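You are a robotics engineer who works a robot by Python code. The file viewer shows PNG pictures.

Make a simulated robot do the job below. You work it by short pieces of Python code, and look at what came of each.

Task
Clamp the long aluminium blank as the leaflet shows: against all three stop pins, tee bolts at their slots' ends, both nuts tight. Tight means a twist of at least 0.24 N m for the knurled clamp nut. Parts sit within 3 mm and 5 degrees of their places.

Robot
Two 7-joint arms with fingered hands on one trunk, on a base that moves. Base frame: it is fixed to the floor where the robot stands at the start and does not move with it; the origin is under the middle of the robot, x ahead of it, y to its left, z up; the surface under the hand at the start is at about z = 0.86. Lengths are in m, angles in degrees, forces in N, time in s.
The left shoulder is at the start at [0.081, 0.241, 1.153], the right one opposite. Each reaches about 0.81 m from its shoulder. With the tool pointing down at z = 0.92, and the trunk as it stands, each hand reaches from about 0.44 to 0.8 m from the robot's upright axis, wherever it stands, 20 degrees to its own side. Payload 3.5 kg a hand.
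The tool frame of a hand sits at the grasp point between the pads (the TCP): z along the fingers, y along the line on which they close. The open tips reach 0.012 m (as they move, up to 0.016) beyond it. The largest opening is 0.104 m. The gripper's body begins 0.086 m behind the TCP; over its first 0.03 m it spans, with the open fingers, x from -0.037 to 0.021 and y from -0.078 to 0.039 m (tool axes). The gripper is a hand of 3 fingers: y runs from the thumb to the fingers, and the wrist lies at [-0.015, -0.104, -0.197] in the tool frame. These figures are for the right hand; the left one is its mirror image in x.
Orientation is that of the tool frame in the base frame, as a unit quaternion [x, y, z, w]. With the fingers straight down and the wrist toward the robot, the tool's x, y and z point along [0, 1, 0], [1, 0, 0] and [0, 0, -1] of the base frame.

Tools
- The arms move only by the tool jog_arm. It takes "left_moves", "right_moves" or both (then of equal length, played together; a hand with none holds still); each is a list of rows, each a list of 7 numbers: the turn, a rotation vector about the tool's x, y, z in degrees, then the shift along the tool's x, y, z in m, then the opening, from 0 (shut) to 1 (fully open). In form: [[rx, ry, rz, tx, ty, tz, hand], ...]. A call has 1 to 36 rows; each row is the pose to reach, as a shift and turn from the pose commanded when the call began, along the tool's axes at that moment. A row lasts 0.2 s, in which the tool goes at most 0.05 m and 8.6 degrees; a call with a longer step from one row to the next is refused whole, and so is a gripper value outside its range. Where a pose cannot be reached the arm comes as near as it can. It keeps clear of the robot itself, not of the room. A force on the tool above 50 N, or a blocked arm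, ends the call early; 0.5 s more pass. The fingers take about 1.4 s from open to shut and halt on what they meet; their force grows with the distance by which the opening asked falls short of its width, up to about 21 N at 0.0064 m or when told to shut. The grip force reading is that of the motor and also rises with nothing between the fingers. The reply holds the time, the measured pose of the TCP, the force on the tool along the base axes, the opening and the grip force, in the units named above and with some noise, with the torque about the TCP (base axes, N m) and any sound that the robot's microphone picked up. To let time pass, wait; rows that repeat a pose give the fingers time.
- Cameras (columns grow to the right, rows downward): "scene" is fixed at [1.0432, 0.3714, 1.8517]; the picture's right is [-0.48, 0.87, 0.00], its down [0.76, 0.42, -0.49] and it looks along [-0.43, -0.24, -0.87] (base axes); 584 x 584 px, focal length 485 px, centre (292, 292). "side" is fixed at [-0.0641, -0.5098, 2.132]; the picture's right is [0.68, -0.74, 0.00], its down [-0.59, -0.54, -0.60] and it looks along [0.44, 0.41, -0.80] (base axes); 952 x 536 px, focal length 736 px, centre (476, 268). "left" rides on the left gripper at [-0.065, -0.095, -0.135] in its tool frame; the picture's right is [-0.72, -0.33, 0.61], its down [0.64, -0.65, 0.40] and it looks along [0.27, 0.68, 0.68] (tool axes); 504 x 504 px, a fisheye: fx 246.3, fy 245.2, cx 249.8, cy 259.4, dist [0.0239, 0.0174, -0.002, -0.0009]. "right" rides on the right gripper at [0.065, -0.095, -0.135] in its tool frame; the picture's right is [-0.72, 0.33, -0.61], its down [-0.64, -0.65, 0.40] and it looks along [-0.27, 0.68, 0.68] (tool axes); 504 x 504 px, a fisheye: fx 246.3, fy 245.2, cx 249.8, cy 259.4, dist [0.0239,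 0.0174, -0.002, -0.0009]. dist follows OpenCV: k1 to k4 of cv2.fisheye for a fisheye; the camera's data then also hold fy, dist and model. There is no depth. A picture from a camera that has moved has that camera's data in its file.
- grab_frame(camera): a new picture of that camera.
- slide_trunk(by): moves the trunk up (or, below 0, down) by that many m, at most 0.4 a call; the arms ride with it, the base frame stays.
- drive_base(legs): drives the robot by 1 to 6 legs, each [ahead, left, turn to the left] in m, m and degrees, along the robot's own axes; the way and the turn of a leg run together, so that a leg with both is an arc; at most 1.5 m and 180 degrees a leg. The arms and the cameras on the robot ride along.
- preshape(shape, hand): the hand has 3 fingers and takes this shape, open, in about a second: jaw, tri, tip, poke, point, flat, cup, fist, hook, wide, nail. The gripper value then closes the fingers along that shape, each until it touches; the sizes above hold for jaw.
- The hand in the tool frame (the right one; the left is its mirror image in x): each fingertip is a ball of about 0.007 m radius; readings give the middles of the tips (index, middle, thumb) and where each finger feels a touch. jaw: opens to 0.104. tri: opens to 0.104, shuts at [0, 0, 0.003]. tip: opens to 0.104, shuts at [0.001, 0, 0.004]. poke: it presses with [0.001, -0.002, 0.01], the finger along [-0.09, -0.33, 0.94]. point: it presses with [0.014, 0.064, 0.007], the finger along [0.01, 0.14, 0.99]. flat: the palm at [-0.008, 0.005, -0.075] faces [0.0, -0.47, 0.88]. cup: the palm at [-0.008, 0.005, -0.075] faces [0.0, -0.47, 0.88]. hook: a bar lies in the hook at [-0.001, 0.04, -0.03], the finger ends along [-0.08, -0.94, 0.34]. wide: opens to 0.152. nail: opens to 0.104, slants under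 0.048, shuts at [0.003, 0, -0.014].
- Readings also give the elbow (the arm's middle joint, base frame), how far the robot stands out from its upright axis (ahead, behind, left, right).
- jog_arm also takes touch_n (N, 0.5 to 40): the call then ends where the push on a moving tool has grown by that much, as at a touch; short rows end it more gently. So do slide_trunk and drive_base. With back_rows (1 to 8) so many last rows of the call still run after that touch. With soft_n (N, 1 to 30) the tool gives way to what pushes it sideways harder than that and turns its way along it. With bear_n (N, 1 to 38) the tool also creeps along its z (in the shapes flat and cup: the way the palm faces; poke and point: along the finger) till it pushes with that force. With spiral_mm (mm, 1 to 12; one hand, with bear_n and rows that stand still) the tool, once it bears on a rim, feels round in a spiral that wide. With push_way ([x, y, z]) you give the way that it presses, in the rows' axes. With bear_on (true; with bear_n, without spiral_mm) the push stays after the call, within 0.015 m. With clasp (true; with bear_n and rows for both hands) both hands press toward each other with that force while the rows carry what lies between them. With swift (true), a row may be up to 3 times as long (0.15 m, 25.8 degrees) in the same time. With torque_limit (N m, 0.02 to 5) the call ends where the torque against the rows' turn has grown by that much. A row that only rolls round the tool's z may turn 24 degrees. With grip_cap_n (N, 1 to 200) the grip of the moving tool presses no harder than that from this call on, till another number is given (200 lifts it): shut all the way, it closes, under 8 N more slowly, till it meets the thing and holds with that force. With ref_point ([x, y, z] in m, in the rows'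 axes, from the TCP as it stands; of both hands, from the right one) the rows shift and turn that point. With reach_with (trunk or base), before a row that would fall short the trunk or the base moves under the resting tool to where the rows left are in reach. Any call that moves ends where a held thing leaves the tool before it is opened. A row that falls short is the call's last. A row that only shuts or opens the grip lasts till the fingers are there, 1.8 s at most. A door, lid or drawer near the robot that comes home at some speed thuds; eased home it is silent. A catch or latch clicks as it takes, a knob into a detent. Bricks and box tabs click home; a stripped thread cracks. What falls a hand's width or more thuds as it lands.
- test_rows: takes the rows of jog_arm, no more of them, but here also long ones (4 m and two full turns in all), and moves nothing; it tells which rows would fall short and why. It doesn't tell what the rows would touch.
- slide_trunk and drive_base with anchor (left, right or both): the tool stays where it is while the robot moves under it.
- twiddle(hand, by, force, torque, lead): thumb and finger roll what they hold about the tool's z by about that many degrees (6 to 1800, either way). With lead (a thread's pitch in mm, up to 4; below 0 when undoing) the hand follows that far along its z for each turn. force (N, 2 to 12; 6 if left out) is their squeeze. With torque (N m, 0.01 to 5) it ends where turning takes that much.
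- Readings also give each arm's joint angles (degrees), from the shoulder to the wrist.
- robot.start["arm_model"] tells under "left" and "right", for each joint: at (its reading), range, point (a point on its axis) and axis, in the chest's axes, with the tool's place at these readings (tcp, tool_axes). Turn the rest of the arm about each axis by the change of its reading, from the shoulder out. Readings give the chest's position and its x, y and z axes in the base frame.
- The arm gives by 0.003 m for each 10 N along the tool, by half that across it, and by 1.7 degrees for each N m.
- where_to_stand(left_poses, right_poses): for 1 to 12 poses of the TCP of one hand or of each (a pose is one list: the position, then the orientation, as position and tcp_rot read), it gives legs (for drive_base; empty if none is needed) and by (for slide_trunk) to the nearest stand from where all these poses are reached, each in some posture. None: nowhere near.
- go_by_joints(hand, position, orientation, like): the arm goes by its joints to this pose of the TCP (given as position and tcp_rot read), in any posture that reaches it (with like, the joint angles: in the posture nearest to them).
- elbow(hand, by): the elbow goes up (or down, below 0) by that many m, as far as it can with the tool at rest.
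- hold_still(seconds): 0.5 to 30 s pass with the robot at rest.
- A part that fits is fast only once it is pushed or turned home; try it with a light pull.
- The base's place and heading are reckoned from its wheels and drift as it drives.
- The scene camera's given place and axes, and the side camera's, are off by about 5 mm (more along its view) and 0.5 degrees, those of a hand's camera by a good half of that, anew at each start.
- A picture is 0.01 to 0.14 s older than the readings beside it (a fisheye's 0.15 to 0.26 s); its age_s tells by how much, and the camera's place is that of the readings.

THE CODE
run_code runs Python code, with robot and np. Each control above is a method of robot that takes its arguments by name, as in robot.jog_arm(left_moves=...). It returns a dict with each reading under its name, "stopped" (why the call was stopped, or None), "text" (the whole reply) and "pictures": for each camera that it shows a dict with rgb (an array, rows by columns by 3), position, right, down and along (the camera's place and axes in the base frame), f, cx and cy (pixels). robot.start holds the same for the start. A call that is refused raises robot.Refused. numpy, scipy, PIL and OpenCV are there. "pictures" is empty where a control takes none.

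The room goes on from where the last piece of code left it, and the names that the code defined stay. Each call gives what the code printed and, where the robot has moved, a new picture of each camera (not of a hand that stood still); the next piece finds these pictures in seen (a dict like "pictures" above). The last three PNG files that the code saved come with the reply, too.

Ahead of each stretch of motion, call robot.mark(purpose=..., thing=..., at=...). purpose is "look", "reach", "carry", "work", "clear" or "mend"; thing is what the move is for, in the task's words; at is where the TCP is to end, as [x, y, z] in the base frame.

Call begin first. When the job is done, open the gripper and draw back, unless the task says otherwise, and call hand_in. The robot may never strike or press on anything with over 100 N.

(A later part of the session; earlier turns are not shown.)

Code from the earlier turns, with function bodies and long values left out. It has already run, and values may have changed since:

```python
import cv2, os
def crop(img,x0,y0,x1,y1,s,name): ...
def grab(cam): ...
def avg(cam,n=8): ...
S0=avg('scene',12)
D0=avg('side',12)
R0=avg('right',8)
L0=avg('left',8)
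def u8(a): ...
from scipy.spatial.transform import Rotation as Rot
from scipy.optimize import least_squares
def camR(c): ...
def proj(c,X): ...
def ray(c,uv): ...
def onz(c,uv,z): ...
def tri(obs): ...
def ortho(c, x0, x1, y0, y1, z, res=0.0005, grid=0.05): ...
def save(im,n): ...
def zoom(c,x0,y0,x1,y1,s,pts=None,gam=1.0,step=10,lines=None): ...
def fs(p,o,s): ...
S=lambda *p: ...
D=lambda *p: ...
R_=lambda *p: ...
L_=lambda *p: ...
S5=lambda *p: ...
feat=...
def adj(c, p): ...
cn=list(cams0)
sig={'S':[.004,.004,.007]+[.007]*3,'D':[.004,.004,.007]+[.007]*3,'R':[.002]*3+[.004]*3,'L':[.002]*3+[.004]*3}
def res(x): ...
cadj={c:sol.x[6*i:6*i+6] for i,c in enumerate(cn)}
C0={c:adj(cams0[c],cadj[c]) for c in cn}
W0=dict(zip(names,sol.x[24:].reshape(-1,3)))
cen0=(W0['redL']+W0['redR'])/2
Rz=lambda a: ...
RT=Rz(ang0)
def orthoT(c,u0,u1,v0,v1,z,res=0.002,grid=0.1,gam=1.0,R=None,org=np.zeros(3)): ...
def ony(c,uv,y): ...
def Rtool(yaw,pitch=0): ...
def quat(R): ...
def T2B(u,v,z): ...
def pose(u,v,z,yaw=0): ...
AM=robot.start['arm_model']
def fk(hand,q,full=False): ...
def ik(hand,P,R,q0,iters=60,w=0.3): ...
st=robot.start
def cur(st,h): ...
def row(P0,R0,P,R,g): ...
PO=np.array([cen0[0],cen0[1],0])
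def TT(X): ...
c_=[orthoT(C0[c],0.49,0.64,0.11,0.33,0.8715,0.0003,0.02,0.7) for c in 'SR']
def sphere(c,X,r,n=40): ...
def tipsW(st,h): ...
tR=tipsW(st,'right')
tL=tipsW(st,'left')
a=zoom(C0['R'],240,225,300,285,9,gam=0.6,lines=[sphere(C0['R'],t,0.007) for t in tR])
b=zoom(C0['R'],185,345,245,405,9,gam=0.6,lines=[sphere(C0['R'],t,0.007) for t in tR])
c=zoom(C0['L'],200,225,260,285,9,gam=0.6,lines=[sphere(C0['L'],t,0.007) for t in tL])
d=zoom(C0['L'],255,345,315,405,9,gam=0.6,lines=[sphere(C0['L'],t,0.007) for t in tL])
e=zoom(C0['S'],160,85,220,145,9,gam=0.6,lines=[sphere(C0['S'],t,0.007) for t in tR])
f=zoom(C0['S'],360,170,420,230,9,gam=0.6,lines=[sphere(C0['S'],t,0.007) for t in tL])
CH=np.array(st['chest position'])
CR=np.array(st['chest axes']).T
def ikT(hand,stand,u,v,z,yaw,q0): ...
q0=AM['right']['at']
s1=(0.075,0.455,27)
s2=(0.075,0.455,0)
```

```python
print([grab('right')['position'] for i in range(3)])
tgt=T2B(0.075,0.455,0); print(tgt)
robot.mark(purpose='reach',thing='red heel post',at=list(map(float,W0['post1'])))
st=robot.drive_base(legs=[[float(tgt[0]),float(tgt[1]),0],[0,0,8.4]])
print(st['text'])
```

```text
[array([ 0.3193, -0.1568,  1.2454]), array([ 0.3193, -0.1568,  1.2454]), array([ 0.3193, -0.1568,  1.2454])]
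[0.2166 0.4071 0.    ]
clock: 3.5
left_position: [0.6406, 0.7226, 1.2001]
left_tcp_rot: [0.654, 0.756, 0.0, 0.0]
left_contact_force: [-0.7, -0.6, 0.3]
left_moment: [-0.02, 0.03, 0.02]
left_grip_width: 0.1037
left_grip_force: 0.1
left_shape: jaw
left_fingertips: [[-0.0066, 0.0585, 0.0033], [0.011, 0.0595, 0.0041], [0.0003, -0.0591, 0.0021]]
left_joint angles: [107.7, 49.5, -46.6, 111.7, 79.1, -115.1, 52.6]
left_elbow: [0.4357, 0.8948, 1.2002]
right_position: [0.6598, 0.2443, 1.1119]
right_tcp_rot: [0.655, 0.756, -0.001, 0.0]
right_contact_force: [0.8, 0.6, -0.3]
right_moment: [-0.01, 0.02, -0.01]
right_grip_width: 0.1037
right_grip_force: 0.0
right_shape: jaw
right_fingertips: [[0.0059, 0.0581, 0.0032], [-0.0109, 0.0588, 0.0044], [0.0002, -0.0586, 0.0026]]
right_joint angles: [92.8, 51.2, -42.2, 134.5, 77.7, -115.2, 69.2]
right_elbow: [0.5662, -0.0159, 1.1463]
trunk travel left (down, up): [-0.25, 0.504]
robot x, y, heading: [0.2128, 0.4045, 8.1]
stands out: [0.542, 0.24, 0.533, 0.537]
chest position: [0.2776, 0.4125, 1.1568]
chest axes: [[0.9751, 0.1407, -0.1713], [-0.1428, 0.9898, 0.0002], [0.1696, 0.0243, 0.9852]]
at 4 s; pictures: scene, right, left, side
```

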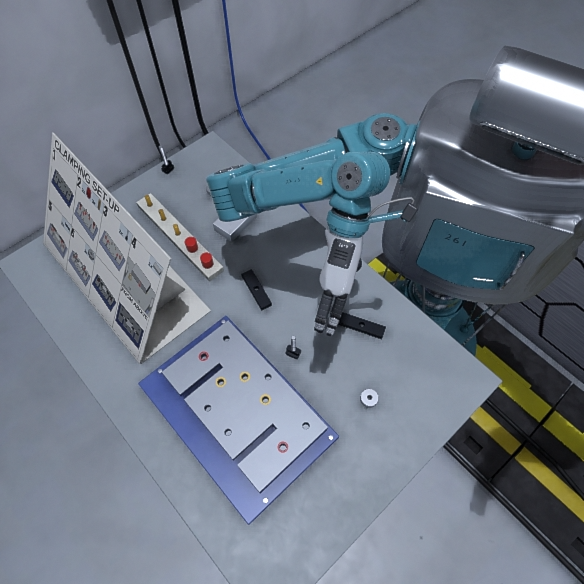

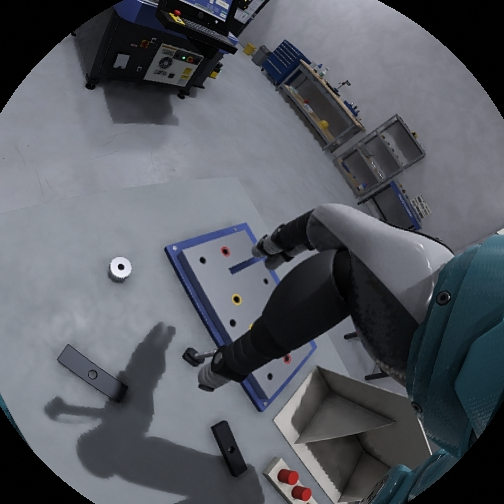

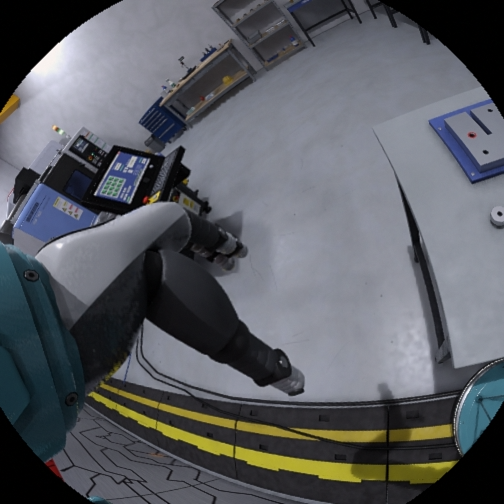

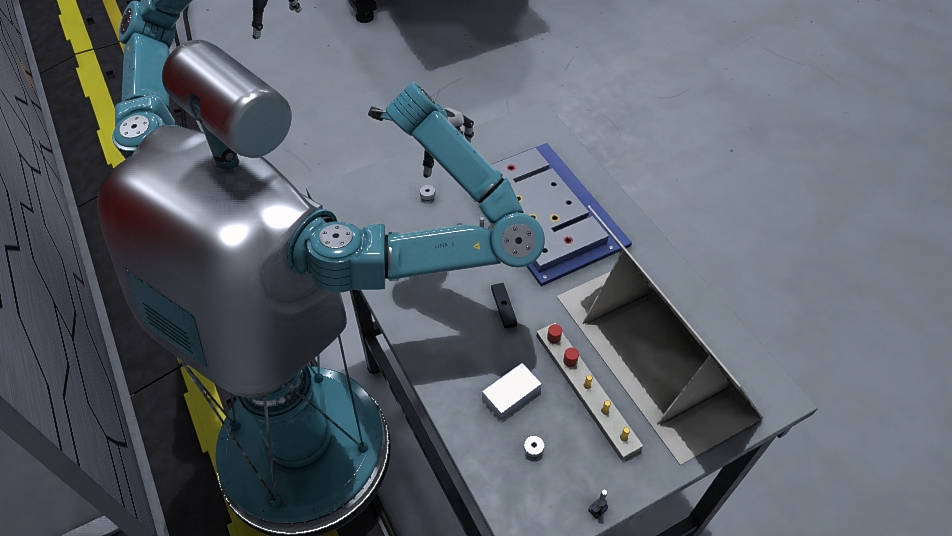

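```python
from scipy.ndimage import map_coordinates, gaussian_filter
from scipy.optimize import minimize
def chan(rgb,kind):
    a=np.asarray(rgb,np.float32)
    if kind=='y': return (a[...,0]+a[...,1])/2-a[...,2]
    if kind=='r': return a[...,0]-(a[...,1]+a[...,2])/2
    if kind=='d': return -a.mean(-1)
    return a.mean(-1)
KIND={'redR':('r',.0105),'redL':('r',.0105),'yA':('y',.011),'yB':('y',.011),'yC':('y',.011),**{k:('d',.006) for k in ['h1','h2','h3','h4','h5']},
 'nutL':('d',.0048),'nutR':('d',.0048),'strapL':('d',.006),'strapR':('d',.006),'post1':('r',.0125),'post2':('r',.0125),'scr1':('b',.0045),'scr2':('b',.0045),'scr3':('b',.0045),'boltL':('b',.004),'boltR':('b',.004),
 'pin1':('y',.004),'pin2':('y',.004),'pin3':('y',.004)}
def findc(c,X,kind,r,search=0.006,dr=None):
    ch=chan(c['rgb'],kind); t=np.linspace(0,2*np.pi,48,endpoint=False); e=np.stack([np.cos(t),np.sin(t),0*t],-1)
    px=np.linalg.norm(X-c['position'])/c['f']; dr=dr or max(0.0008,0.7*px)
    def samp(P):
        uv=proj(c,P); return map_coordinates(ch,[uv[...,1],uv[...,0]],order=1,mode='nearest')
    def sc(o):
        o=np.atleast_2d(o); P=X+np.c_[o,np.zeros(len(o))]
        d=sum(samp(P[:,None]+(r-k*dr)*e)-samp(P[:,None]+(r+k*dr)*e) for k in (0.5,1,1.5))/3
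        return (np.sign(d)*np.sqrt(np.abs(d)+4)-2*np.sign(d)).mean(1)
    g=np.arange(-search,search+1e-9,0.0005); G=np.stack(np.meshgrid(g,g),-1).reshape(-1,2); o=G[np.argmax(sc(G))]
    g=np.arange(-0.0006,0.00061,0.00005); G=o+np.stack(np.meshgrid(g,g),-1).reshape(-1,2); s=sc(G); o=G[np.argmax(s)]
    return X+[o[0],o[1],0],s.max()
OBS=[dict(cam='S',stand=0,c=S0,f={k:v['S'] for k,v in feat.items() if 'S' in v}),dict(cam='D',stand=0,c=D0,f={k:v['D'] for k,v in feat.items() if 'D' in v}),
     dict(cam='R',stand=0,c=R0,f={k:v['R'] for k,v in feat.items() if 'R' in v}),dict(cam='L',stand=0,c=L0,f={k:v['L'] for k,v in feat.items() if 'L' in v})]
W=dict(W0); GS={0:np.zeros(3),1:np.zeros(3)}; STAND=1; GC=np.array([0.7,0.1,0])
def r2w(X,s=None):
    g=GS[STAND if s is None else s]; return (np.asarray(X)-GC)@Rz(np.degrees(g[2])).T+GC+[g[0],g[1],0]
def w2r(X,s=None):
    g=GS[STAND if s is None else s]; return (np.asarray(X)-GC-[g[0],g[1],0])@Rz(np.degrees(g[2]))+GC
def wcam(c,cam,s=None,ca=None,g=None):
    d=adj(c,cadj[cam] if ca is None else ca)
    if cam in 'SD': return d
    g=GS[STAND if s is None else s] if g is None else g; R=Rz(np.degrees(g[2]))
    d['position']=R@(d['position']-GC)+GC+[g[0],g[1],0]
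    for k in ('right','down','along'): d[k]=R@d[k]
    return d
def detect(c,cam,keys,search=0.006,show=None,verbose=True):
    w=wcam(c,cam); out={}; tiles=[]
    for k in keys:
        X,s=findc(w,W[k],*KIND[k],search=search); out[k]=proj(w,X)
        if verbose: print(k,(RT.T@(X-W[k]))[:2]*1000,round(float(s),1),out[k].round(1))
        if show:
            t=orthoT(w,-.02,.02,-.02,.02,X[2],0.0002,0,0.7,org=np.array([X[0],X[1],0]))[:200,:200].copy(); cv2.circle(t,(100,100),int(KIND[k][1]/0.0002),(0,255,255),1); cv2.putText(t,k,(2,12),0,0.45,(0,255,0),1); tiles.append(t)
    if show:
        while len(tiles)%7: tiles.append(np.zeros_like(tiles[0]))
        save(np.vstack([np.hstack(tiles[i:i+7]) for i in range(0,len(tiles),7)]),show)
    return out
R1=avg('right',4); L1=avg('left',4); D1=avg('side',6)
f1=detect(R1,'R',['redR','redL','yC','h1','h2','h3','nutL','strapL','strapR','post1','post2','scr1','scr2'],0.012,'a.png')
f2=detect(L1,'L',['redL','h3','h5','nutL','scr2'],0.012,'b.png')
save(np.hstack([zoom(D1,580,480,620,525,14,gam=0.5),zoom(R1,175,335,235,380,14,gam=0.5)]),'c.png')
```

```text
redR [ 4.3811 -8.6005] 2.6 [287.1 358.7]
redL [ 6.0443 -5.2421] 3.1 [225.1 250.9]
yC [ 4.8765 -5.8474] 4.1 [236.3 299. ]
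h1 [ 2.9816 -6.4871] 6.0 [269.5 376.2]
h2 [ 4.07  -5.803] 6.6 [232.2 322.5]
h3 [ 5.1424 -5.0716] 6.8 [202.2 259.8]
nutL [ 5.247  -3.5058] 9.7 [120.5 266.4]
strapL [ 5.5521 -4.7222] 1.6 [ 94.  373.7]
strapR [ 3.6934 -6.5634] 2.2 [232.1 449.1]
post1 [ 2.2789 -8.7825] 4.3 [293.1 477.7]
post2 [  2.0481 -10.4436] 4.3 [306.5 494.2]
scr1 [ 2.8875 -6.6772] 3.7 [265.1 403.2]
scr2 [ 4.983 -4.756] 5.5 [174.3 247.6]
redL [-0.7349 -6.2642] 3.2 [471.6 134.6]
h3 [-1.6233 -5.5086] 7.0 [485.2 151.7]
h5 [-3.0599 -6.0992] 6.4 [489.6 110.1]
nutL [-0.2211 -4.1909] 8.1 [499.3 213.4]
scr2 [-1.1188 -5.1272] 3.9 [472.3 173.7]
at 4 s; pictures: a.png, b.png, c.png
```

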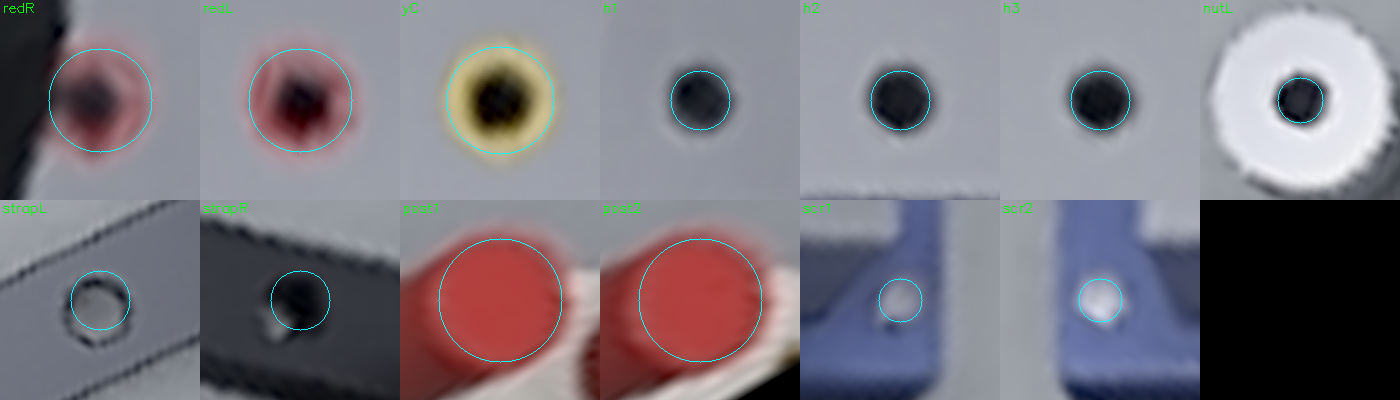

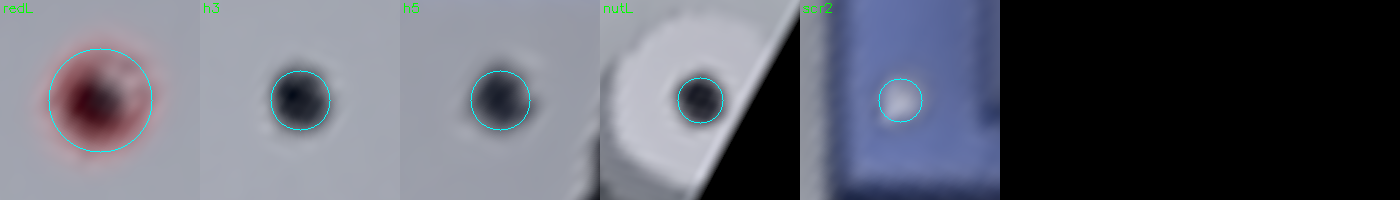

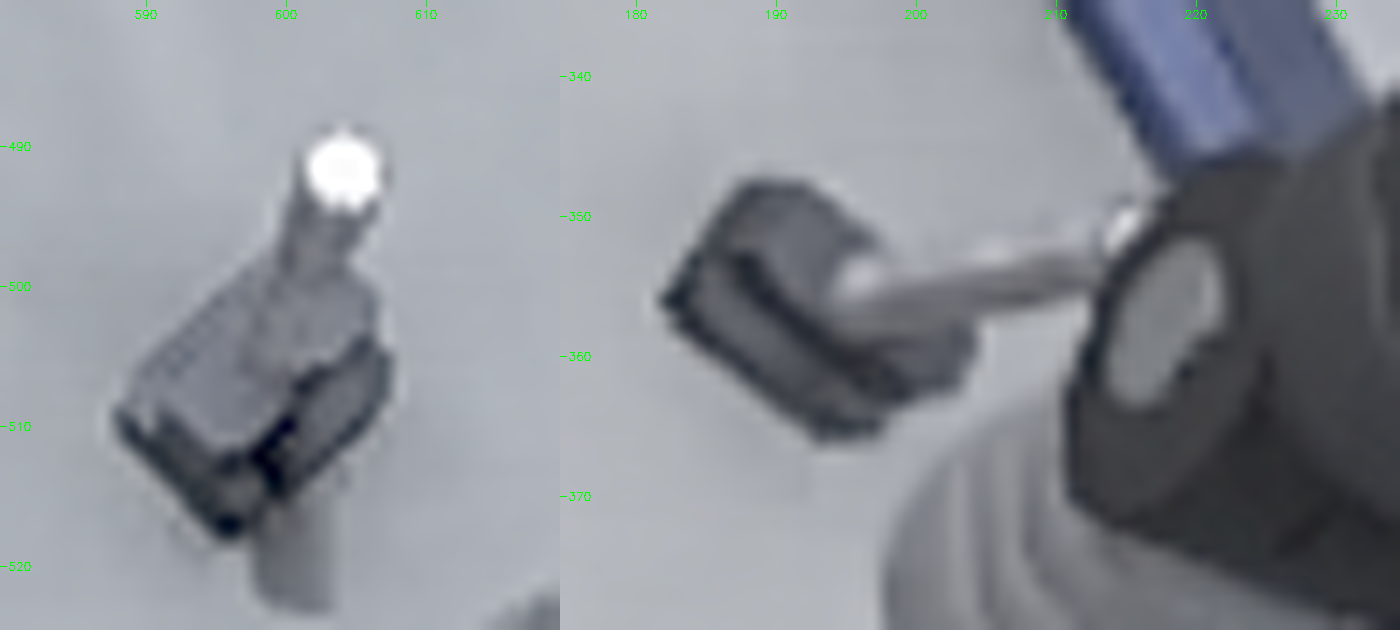

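```python
for k in ['redR','strapL','strapR']: f1.pop(k)
OBS+= [dict(cam='R',stand=1,c=R1,f=f1),dict(cam='L',stand=1,c=L1,f=f2)]
OBS[1]['f']['boltR']=(604.0,491.7); OBS[1]['f']['post2']=proj(wcam(D1,'D'),findc(wcam(D1,'D'),W['post2'],'r',.0125)[0])
TIPOBS=[] # (cam, point in the tool frame, uv)
HC={'R':dict(position=np.array([0.065,-0.095,-0.135])),'L':dict(position=np.array([-0.065,-0.095,-0.135]))}
def toolcam(h,cam,pic,st):
    P,R=cur(st,h); d=dict(pic)
    d['position']=np.array([0.065 if cam=='R' else -0.065,-0.095,-0.135])
    for k in ('right','down','along'): d[k]=R.T@pic[k]
    return d
TC={'R':toolcam('right','R',R0,robot.start),'L':toolcam('left','L',L0,robot.start)}
print({k:TC['R'][k] for k in ('right','down','along')},{k:TC['L'][k] for k in ('right','down','along')})
from scipy.sparse import lil_matrix
def bundle(verbose=True):
    global cadj,GS,W
    names=[k for k in W if any(k in o['f'] for o in OBS)]; ns=sorted(s for s in GS if s>0); ho=[i for i,o in enumerate(OBS) if o['cam'] in 'RL']
    n0=24+3*len(ns); n1=n0+6*len(ho)
    x0=np.r_[np.concatenate([cadj[c] for c in cn]),np.concatenate([GS[s] for s in ns]),np.concatenate([OBS[i].get('e',np.zeros(6)) for i in ho]),np.concatenate([W[k] for k in names])]
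    def res(x,split=False):
        X=x[n1:].reshape(-1,3); r=[]
        for i,o in enumerate(OBS):
            ca=x[6*cn.index(o['cam']):][:6]
            if i in ho: ca=ca+x[n0+6*ho.index(i):][:6]
            g=np.zeros(3) if o['stand']==0 else x[24+3*ns.index(o['stand']):][:3]
            w=wcam(o['c'],o['cam'],ca=ca,g=g); ks=list(o['f'])
            r.append(((proj(w,X[[names.index(k) for k in ks]])-np.array([o['f'][k] for k in ks]))/0.25).ravel())
        if split: return r
        for cam,p,uv,s in TIPOBS: r.append((proj(adj(TC[cam],x[6*cn.index(cam):][:6]),p)-uv)/s)
        for i,c in enumerate(cn): r.append(x[6*i:6*i+6]/sig[c])
        r.append(x[n0:n1]/np.tile([.0004]*3+[.001]*3,len(ho))); r.append(x[24:n0]/0.03)
        for k,p,s in WPRI: r.append((X[names.index(k)]-p)/s)
        return np.concatenate(r)
    sol=least_squares(res,x0,loss='soft_l1',x_scale=0.001,max_nfev=15); x=sol.x
    cadj={c:x[6*i:6*i+6] for i,c in enumerate(cn)}
    for j,s in enumerate(ns): GS[s]=x[24+3*j:27+3*j]
    for j,i in enumerate(ho): OBS[i]['e']=x[n0+6*j:n0+6*j+6]
    W.update(zip(names,x[n1:].reshape(-1,3)))
    if verbose:
        print('rms px',[round(float(np.sqrt(np.mean(a**2))*.25),2) for a in res(x,True)]); print('R',cadj['R'],'L',cadj['L'],GS)
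        print('pic errs mm',[np.round(OBS[i]['e']*1000,1) for i in ho[-3:]])
WPRI=[]
# finger-tip balls seen in the start pictures (centres read off the enlargements)
fr=np.array(robot.start['right_fingertips']); fl=np.array(robot.start['left_fingertips'])
TIPOBS=[('R',fr[0],(258.6,249.6),0.7),('R',fr[1],(271.0,262.0),0.7),('L',fl[0],(239.3,249.6),0.7),('L',fl[1],(226.0,261.8),0.7)]
bundle()
def frameP():
    global angP,cenP,RP_
    dv=W['redL']-W['redR']; angP=np.degrees(np.arctan2(dv[1],dv[0]))-90; cenP=(W['redL']+W['redR'])/2; RP_=Rz(angP)
frameP(); print(angP,cenP)
for k in W: print(k,W[k],(RP_.T@(W[k]-cenP))*1000)
```

```text
{'right': array([-0.7188,  0.3271, -0.6135]), 'down': array([-0.6416, -0.652 ,  0.4041]), 'along': array([-0.2678,  0.6841,  0.6785])} {'right': array([-0.7198, -0.3257,  0.6131]), 'down': array([ 0.6396, -0.6543,  0.4034]), 'along': array([0.2698, 0.6825, 0.6793])}
rms px [0.11, 0.11, 0.15, 0.1, 0.14, 0.08]
R [ 0.0003  0.0022 -0.0027  0.0012  0.0017 -0.0048] L [0.0018 0.001  0.002  0.0006 0.0013 0.0037] {0: array([0., 0., 0.]), 1: array([0.0005, 0.0057, 0.0067])}
pic errs mm [array([ 0.1,  0.2, -0. ,  0.2, -0.4, -1.2]), array([-0.5,  0.4,  0. ,  0.2,  1.1, -0.3]), array([-0.1, -0.3,  0.1, -0.3,  0.7,  2.4])]
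-18.6397146383122 [0.8458 0.147  0.8965]
redR [0.8062 0.0294 0.8962] [  -0.     -124.0774   -0.2265]
redL [0.8855 0.2645 0.8967] [ -0.     124.0774   0.2265]
yA [0.8358 0.0912 0.8965] [  8.3587 -56.0539   0.094 ]
yB [0.8024 0.1278 0.8967] [-35.037  -32.0836   0.2499]
yC [0.8228 0.1886 0.8965] [-35.1295  32.1371   0.0288]
h1 [0.7496 0.0487 0.8958] [ -59.7318 -123.8696   -0.616 ]
h2 [0.7799 0.1694 0.8961] [-69.6164   0.2384  -0.3559]
h3 [0.8291 0.2837 0.8962] [-59.6215 124.2397  -0.2347]
h4 [0.8931 0.0978 0.896 ] [ 60.4884 -31.5103  -0.4549]
h5 [0.9133 0.1586 0.8961] [60.1888 32.6022 -0.3174]
nutL [0.7116 0.3682 0.8789] [-197.9171  166.7725  -17.572 ]
nutR [ 0.4043 -0.2184  0.8782] [-301.6273 -487.3319  -18.2156]
strapL [0.5671 0.2839 0.8703] [-307.8582   40.6323  -26.1305]
strapR [0.602  0.0318 0.8708] [-194.2757 -187.0445  -25.6795]
boltL [0.6951 0.1814 0.9412] [-153.8679  -15.5483   44.7561]
boltR [ 0.3976 -0.3712  0.9391] [-259.1026 -634.2318   42.687 ]
post1 [ 0.6046 -0.0992  0.9051] [-149.897  -310.3171    8.6622]
post2 [ 0.5855 -0.1564  0.9044] [-149.7676 -370.6653    7.9882]
pin1 [ 0.5663 -0.2136  0.907 ] [-149.6717 -430.9714   10.5383]
pin2 [ 0.5469 -0.2702  0.9068] [-149.9438 -490.8203   10.392 ]
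pin3 [ 0.5283 -0.3271  0.9065] [-149.4073 -550.6759   10.0025]
scr1 [0.7111 0.0129 0.8714] [ -84.8221 -170.0672  -25.0787]
scr2 [0.8198 0.3355 0.8719] [-84.8833 170.3306 -24.5835]
scr3 [ 0.8728 -0.0407  0.8709] [  85.5184 -169.2493  -25.5137]
at 4 s; pictures: none, as the robot has not moved
```

```python
from scipy.interpolate import PchipInterpolator, CubicSpline
from scipy.spatial.transform import Slerp
def PF(u,v,z): p=RP_@np.array([u,v,0.])+cenP; p[2]=z; return p      # plate frame -> world
def toP(X): p=RP_.T@(np.asarray(X)-cenP); p[2]=X[2]; return p
def Rrob(yaw): return Rtool(yaw+angP-np.degrees(GS[STAND][2]))
def yawP(R): return (np.degrees(np.arctan2(R[1,1],R[0,1]))-angP+np.degrees(GS[STAND][2])+180)%360-180
GRIP={'right':1.0,'left':1.0}
def where(h,s=None):
    P,R=cur(s or st,h); return toP(r2w(P)),yawP(R)
def tilt(h,s=None):
    P,R=cur(s or st,h); return np.degrees(RP_.T@R[:,2])[:2]
def plan(h,wps,v=0.04,w=7.0,nmin=2,hold=0):
    # wps: (u,v,z,yaw,grip) in the plate frame; smooth path from where the tool is
    P0,R0=cur(st,h); p0,y0=where(h)
    K=np.array([list(p0)+[y0,GRIP[h]]]+[list(a) for a in wps],float)
    seg=np.maximum(np.linalg.norm(np.diff(K[:,:3],axis=0),axis=1)/v,np.abs(np.diff(K[:,3]))/w)+1e-6
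    s=np.r_[0,np.cumsum(seg)]; f=PchipInterpolator(s,K)
    ss=np.linspace(0,s[-1],400); Q=f(ss)
    d=np.r_[0,np.cumsum(np.maximum(np.linalg.norm(np.diff(Q[:,:3],axis=0),axis=1)/v,np.abs(np.diff(Q[:,3]))/w)+1e-9)]
    n=max(nmin,int(np.ceil(d[-1]+1.6)))
    sp=np.ones(n); sp[0]=0.45; sp[-1]=0.3
    if n>3: sp[1]=0.85; sp[-2]=0.7
    Q=f(np.interp(np.cumsum(sp)/sp.sum()*d[-1],d,ss))
    E=Rot.from_matrix(R0@Rrob(y0).T).as_rotvec(); fr=np.cumsum(sp)/sp.sum()
    rows=[row(P0,R0,w2r(PF(*q[:3])),Rot.from_rotvec(E*(1-a)).as_matrix()@Rrob(q[3]),float(np.clip(q[4],0,1))) for q,a in zip(Q,fr)]
    return rows+[rows[-1]]*hold,Q
def brief(h):
    p,y=where(h); print('t',st['clock'],h,'at',(p*1000).round(1),'yaw',round(y,1),'tilt',tilt(h).round(2),'F',(RP_.T@np.array(st[h+'_contact_force'])).round(1),'M',st[h+'_moment'],'w',st[h+'_grip_width'],'gf',st[h+'_grip_force'],'stop',st['stopped'],'q',st[h+'_joint angles'],'elb',toP(r2w(st[h+'_elbow'])).round(3))
    for l in st['text'].split('\n'):
        if ':' not in l or l.split(':')[0] not in robot.start: print('   >',l)
def jog(h,rows,**kw):
    global st
    st=robot.jog_arm(**{h+'_moves':rows},**kw); GRIP[h]=rows[-1][6]; brief(h); return st
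def test(h,rows): t=robot.test_rows(**{h+'_moves':rows})['text'].split('\n')[0]; print(len(rows),'rows:',t); return t.startswith('every')
def go(h,wps,**kw):
    pk={k:kw.pop(k) for k in ('v','w','nmin','hold') if k in kw}
    rows,Q=plan(h,wps,**pk)
    assert test(h,rows)
    return jog(h,rows,**kw)
def mark(p,t,u,v,z): robot.mark(purpose=p,thing=t,at=[round(float(a),4) for a in w2r(PF(u,v,z))])
brief('right')
p1=toP(W['post1'])
wps=[(-0.135,-0.09,1.04,-5,0.7),(-0.125,-0.22,0.985,-25,0.5),(p1[0],p1[1],0.945,-30,0.45)]
rows,Q=plan('right',wps); print(Q); test('right',rows)
def sim(h,Q):
    q=np.array(st[h+'_joint angles']); CH=np.array(st['chest position']); CR=np.array(st['chest axes']).T
    for a in Q:
        q,err,mg,pts=ik(h,CR.T@(w2r(PF(*a[:3]))-CH),CR.T@Rrob(a[3]),q,20,0.05); Wp=pts@CR.T+CH
        print(q.round(),round(err,4),'elb',toP(r2w(Wp[3])).round(3),'wr',toP(r2w(Wp[5])).round(3),np.linalg.norm(Wp[5]-Wp[1]).round(3))
sim('right',Q)
```

```text
t 3.5 right at [-209.6   37.8 1111.9] yaw 27.2 tilt [-0.04 -0.11] F [ 0.6  0.8 -0.3] M [-0.01, 0.02, -0.01] w 0.1037 gf 0.0 stop None q [92.8, 51.2, -42.2, 134.5, 77.7, -115.2, 69.2] elb [-0.213 -0.239  1.146]
[[ -0.2005   0.0288   1.1058  24.2271   0.973 ]
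 [ -0.1838   0.0103   1.0941  18.5906   0.9216]
 [ -0.1657  -0.014    1.0798  11.9595   0.8605]
 [ -0.1502  -0.0413   1.0648   5.3283   0.7986]
 [ -0.1388  -0.0716   1.0491  -1.3028   0.7356]
 [ -0.1329  -0.105    1.0329  -7.912    0.6715]
 [ -0.1291  -0.1397   1.018  -14.2384   0.6086]
 [ -0.1264  -0.1747   1.0038 -19.8081   0.5524]
 [ -0.1251  -0.2097   0.9894 -24.0908   0.5091]
 [ -0.1274  -0.2444   0.9744 -26.8569   0.4814]
 [ -0.1368  -0.2779   0.9596 -28.9527   0.4605]
 [ -0.1458  -0.3007   0.9494 -29.8203   0.4518]
 [ -0.1499  -0.3103   0.945  -30.       0.45  ]]
13 rows: every row is in reach
[  96.   56.  -48.  135.   78. -111.   71.] 0.0 elb [-0.223 -0.259  1.16 ] wr [-0.29  -0.028  1.303] 0.277
[  97.   61.  -53.  135.   76. -108.   72.] 0.0 elb [-0.235 -0.282  1.163] wr [-0.278 -0.037  1.291] 0.277
[  97.   67.  -57.  135.   73. -106.   74.] 0.0 elb [-0.25  -0.305  1.163] wr [-0.265 -0.05   1.277] 0.277
[  97.   72.  -60.  135.   71. -104.   76.] 0.0 elb [-0.266 -0.327  1.161] wr [-0.253 -0.066  1.262] 0.277
[  95.   77.  -63.  135.   68. -102.   79.] 0.0 elb [-0.284 -0.347  1.159] wr [-0.244 -0.084  1.246] 0.275
[  93.   83.  -65.  136.   65. -100.   81.] 0.0 elb [-0.307 -0.367  1.158] wr [-0.238 -0.106  1.23 ] 0.272
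[ 91.  89. -66. 136.  63. -98.  83.] 0.0 elb [-0.331 -0.385  1.16 ] wr [-0.234 -0.129  1.215] 0.271
[ 88.  95. -68. 136.  61. -95.  85.] 0.0 elb [-0.356 -0.4    1.164] wr [-0.23  -0.154  1.201] 0.273
[ 86. 101. -70. 135.  59. -90.  85.] 0.0 elb [-0.383 -0.412  1.17 ] wr [-0.227 -0.181  1.187] 0.278
[ 83. 107. -72. 134.  58. -83.  85.] 0.0 elb [-0.411 -0.422  1.179] wr [-0.227 -0.211  1.172] 0.282
[ 81. 113. -76. 133.  56. -77.  84.] 0.0 elb [-0.441 -0.428  1.189] wr [-0.235 -0.241  1.157] 0.284
[ 80. 117. -78. 133.  55. -72.  83.] 0.0 elb [-0.462 -0.43   1.197] wr [-0.244 -0.262  1.147] 0.285
[ 79. 119. -80. 133.  54. -69.  83.] 0.0 elb [-0.47  -0.43   1.201] wr [-0.248 -0.271  1.142] 0.286
at 4 s; pictures: scene, side
```

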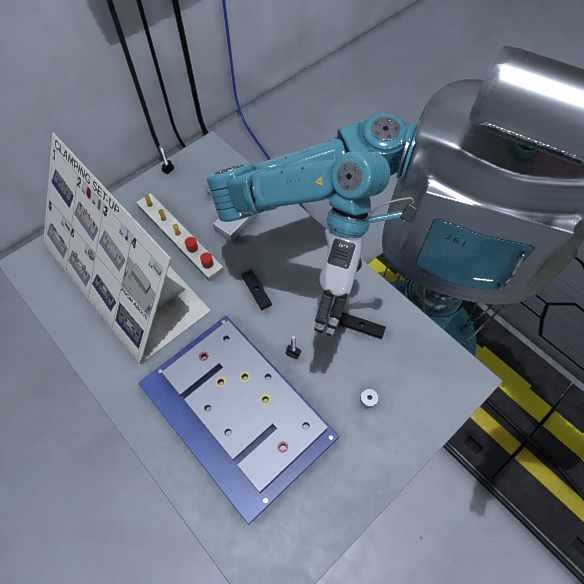

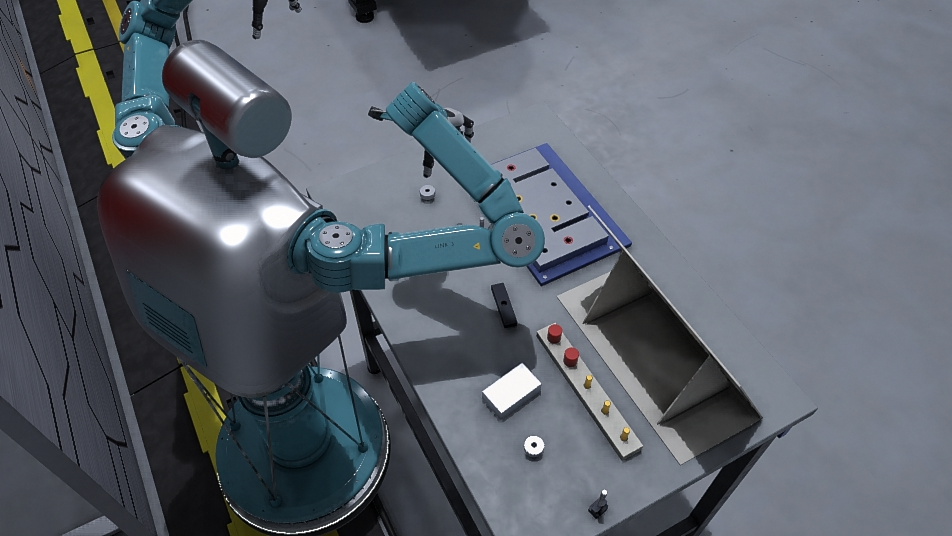

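```python
def tcp_for(u,v,yaw,ox,oy):
    # TCP place (plate frame) that puts the tool point (ox,oy) on (u,v)
    d=Rtool(yaw)@np.array([ox,oy,0]); return u-d[0],v-d[1]
u,v=tcp_for(p1[0],p1[1],-30,-0.002,0.0004)
mark('reach','red heel post',u,v,0.899)
go('right',[(-0.135,-0.09,1.04,-5,0.7),(-0.125,-0.22,0.985,-25,0.5),(u,v,0.94,-30,0.45)])
print(u,v,st['right_fingertips'])
R2=avg('right',4)
f=detect(R2,'R',['redR','redL','yA','yB','yC','h1','h2','h3','h4','h5','strapR','post1','post2','pin1','pin2','pin3','scr1','boltL'],0.005,'a.png')
save(zoom(R2,150,200,380,420,5,gam=0.7,lines=[sphere(adj(R2,cadj['R']),t,0.007) for t in tipsW(st,'right')]),'b.png')
```

```text
13 rows: every row is in reach
t 6.6 right at [-149.8 -308.2  937.8] yaw -29.8 tilt [-0.15  0.18] F [ 0.   0.  -0.6] M [-0.02, 0.0, -0.02] w 0.046 gf 0.1 stop None q [79.4, 118.2, -80.8, 132.8, 53.1, -68.9, 83.8] elb [-0.468 -0.429  1.197]
   > right joints allow a turn about the tool's z of: [60.0, -180.0]
-0.1492434422611751 -0.30838501757952386 [[0.0062, 0.0306, 0.0039], [-0.0106, 0.0307, 0.0043], [0.0007, -0.0317, 0.0036]]
redR [-0.6466 -0.4294] 4.8 [ 55.  128.7]
redL [2.1094 6.5699] 0.0 [-118.6   83.2]
yA [-2.1792 -0.7357] 2.4 [  0.8 107.5]
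yB [ 2.4496 -3.817 ] 0.0 [-38.4 126.2]
yC [-2.8616 -4.1852] 0.4 [-88.1 118.3]
h1 [-2.2727 -1.0839] 6.5 [ 26.7 172.4]
h2 [-3.0116 -2.1777] 0.1 [-90.4 149.9]
h3 [ 5.5843 -0.7534] 0.2 [-149.   117.9]
h4 [-4.528   1.5322] 0.0 [ 6.2 79.4]
h5 [-0.8911  5.6097] 0.0 [-36.6  67. ]
strapR [-2.0099  0.4825] 2.0 [ 55.8 359.7]
post1 [-0.5476 -1.5042] 3.1 [223.5 313.8]
post2 [-0.749   5.6576] 0.2 [270.1 319.4]
pin1 [-2.8288 -0.3745] 0.0 [314.6 324.1]
pin2 [-2.3032  2.7582] 2.4 [340.5 325.5]
pin3 [3.8275 3.8252] 0.1 [359.7 322.3]
scr1 [-1.404  -0.8434] 6.5 [ 65.4 225.3]
boltL [ 7.097  -3.5146] 1.7 [-155.4  192. ]
at 7 s; pictures: scene, right, side, a.png, b.png
```

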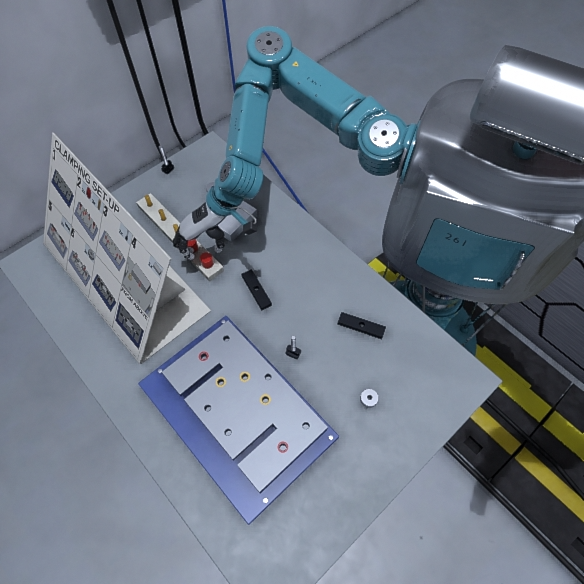

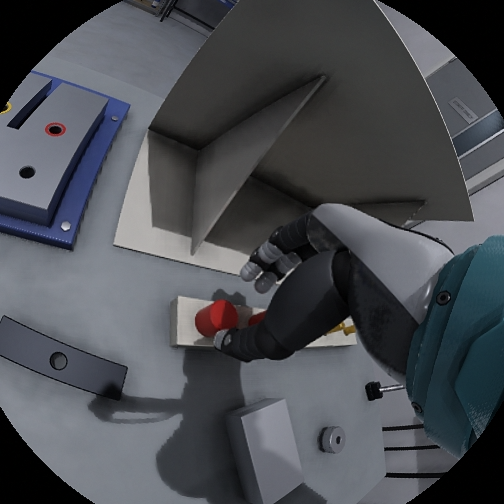

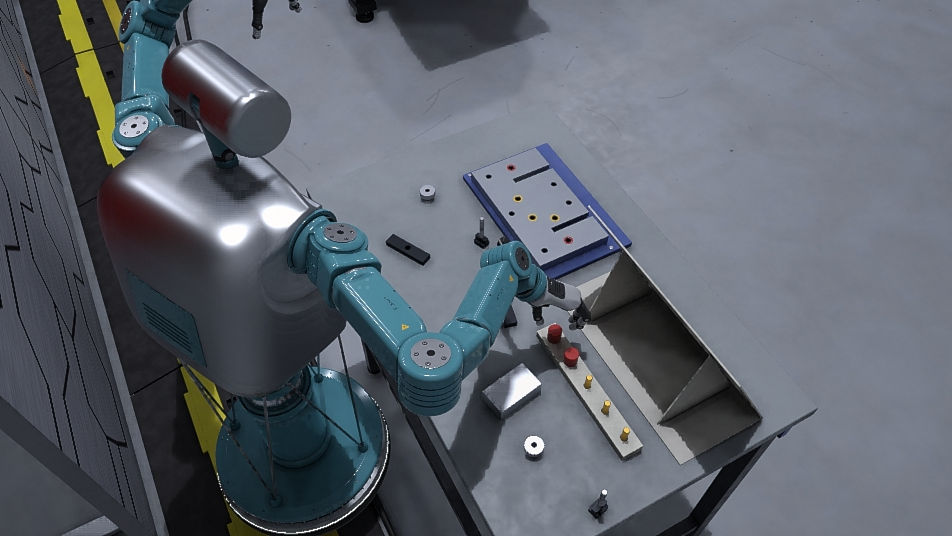

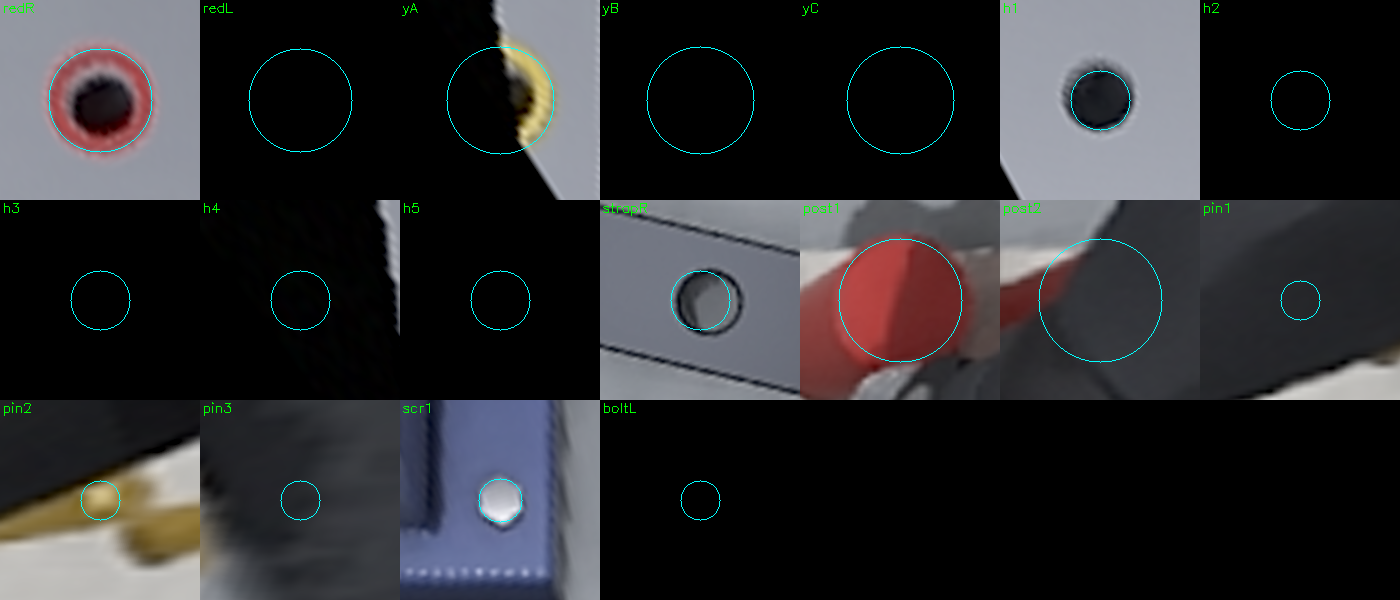

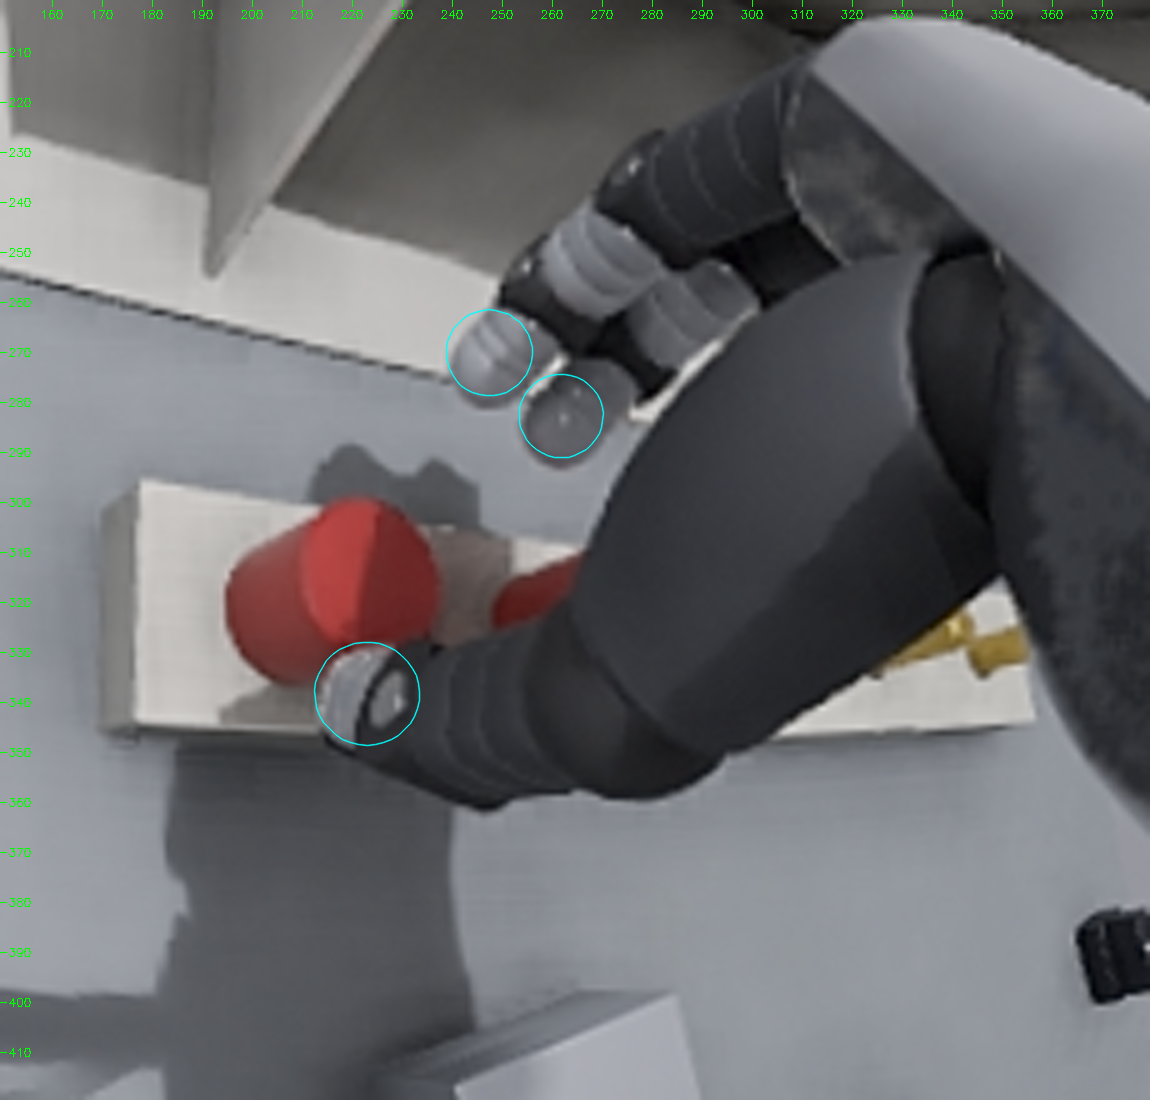

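```python
KIND['post1']=KIND['post2']=('r',.013); KIND['redR']=KIND['redL']=('r',.011)
f=detect(R2,'R',['redR','post1','scr1','scr3','nutR'],0.004,'a.png')
w=wcam(R2,'R'); X,s=findc(w,W['strapR']+RP_@[-0.002,-0.001,0],'d',0.0071,0.0015); f['strapR']=proj(w,X); print(toP(X)-toP(W['strapR']))
OBS.append(dict(cam='R',stand=1,c=R2,f=f)); 
ft=np.array(st['right_fingertips']); TIPOBS+=[('R',ft[0],(247.8,272.0),0.8),('R',ft[1],(262.0,283.8),0.8)]
bundle(); frameP(); print(angP,cenP)
for k in ['post1','post2','pin1','pin2','pin3','redR','redL']: print(k,toP(W[k])*1000)
print(where('right'))
```

```text
redR [-0.5359 -0.4448] 4.9 [ 55.1 128.7]
post1 [-0.8159 -1.6475] 3.5 [223.6 314.2]
scr1 [-1.404  -0.8434] 6.5 [ 65.4 225.3]
scr3 [ 0.3666 -0.7734] 3.4 [114.4 117.6]
nutR [-1.9405 -1.1301] 5.4 [337.7 439.6]
[-0.0025 -0.0014  0.    ]
rms px [0.12, 0.12, 0.17, 0.11, 0.14, 0.08, 0.15]
R [-0.0001  0.0017 -0.0047  0.0023  0.0003 -0.0052] L [ 0.0018  0.0012  0.0006 -0.0004  0.0008  0.0037] {0: array([0., 0., 0.]), 1: array([0.0011, 0.0045, 0.0069])}
pic errs mm [array([-0.5,  0.6, -0. ,  0.4,  1.3, -0.2]), array([-0.1, -0.3,  0.1, -0.3,  0.5,  1.7]), array([-0.2, -0. ,  0.1,  0.2, -0. , -0. ])]
-18.697325370081288 [0.8438 0.1462 0.8988]
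post1 [-149.1912 -309.4537  907.57  ]
post2 [-149.3612 -369.6939  906.8448]
pin1 [-149.2881 -429.8389  909.4376]
pin2 [-149.5676 -489.5237  909.2128]
pin3 [-149.0225 -549.2451  908.8262]
redR [  -0.     -123.7249  898.71  ]
redL [ -0.     123.7249 898.9697]
(array([-0.1468, -0.308 ,  0.9378]), np.float64(-29.688137094097527))
at 7 s; pictures: a.png
```

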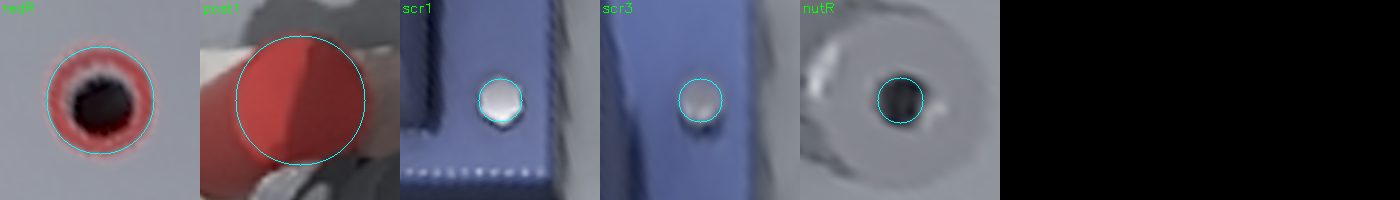

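```python
def shut(h,g=0.0,**kw): return jog(h,[[0,0,0,0,0,0,g]],**kw)
p1=toP(W['post1']); u,v=tcp_for(p1[0],p1[1],-30,-0.002,0.0004)
rows,Q=plan('right',[(u,v,0.922,-30,0.42),(u,v,0.9005,-30,0.40)],v=0.018)
rows+=[rows[-1][:6]+[0.0]]
jog('right',rows); print(u,v); print(st['right_fingertips'])
R3=avg('right',4); save(zoom(R3,190,250,310,370,9,gam=0.7,lines=[sphere(adj(R3,cadj['R']),t,0.007) for t in tipsW(st,'right')]),'b.png')
```

```text
t 9.2 right at [-149.1 -307.1  901.3] yaw -30.2 tilt [-0.07  0.09] F [-0.1  0.6  0.8] M [0.04, 0.02, 0.01] w 0.0203 gf 21.2 stop None q [77.3, 116.1, -87.4, 132.2, 45.6, -65.2, 90.2] elb [-0.452 -0.433  1.196]
   > right_touch: [[0.0055, 0.0147, 0.0035], [-0.0095, 0.0127, 0.004], [-0.0001, -0.0125, 0.0028]]
   > right joints allow a turn about the tool's z of: [80.0, -40.0]
-0.1485375955830173 -0.30752163240841884
[[0.0063, 0.0177, 0.0036], [-0.0106, 0.0181, 0.0041], [0.0002, -0.0171, 0.0029]]
at 9 s; pictures: scene, right, side, b.png
```

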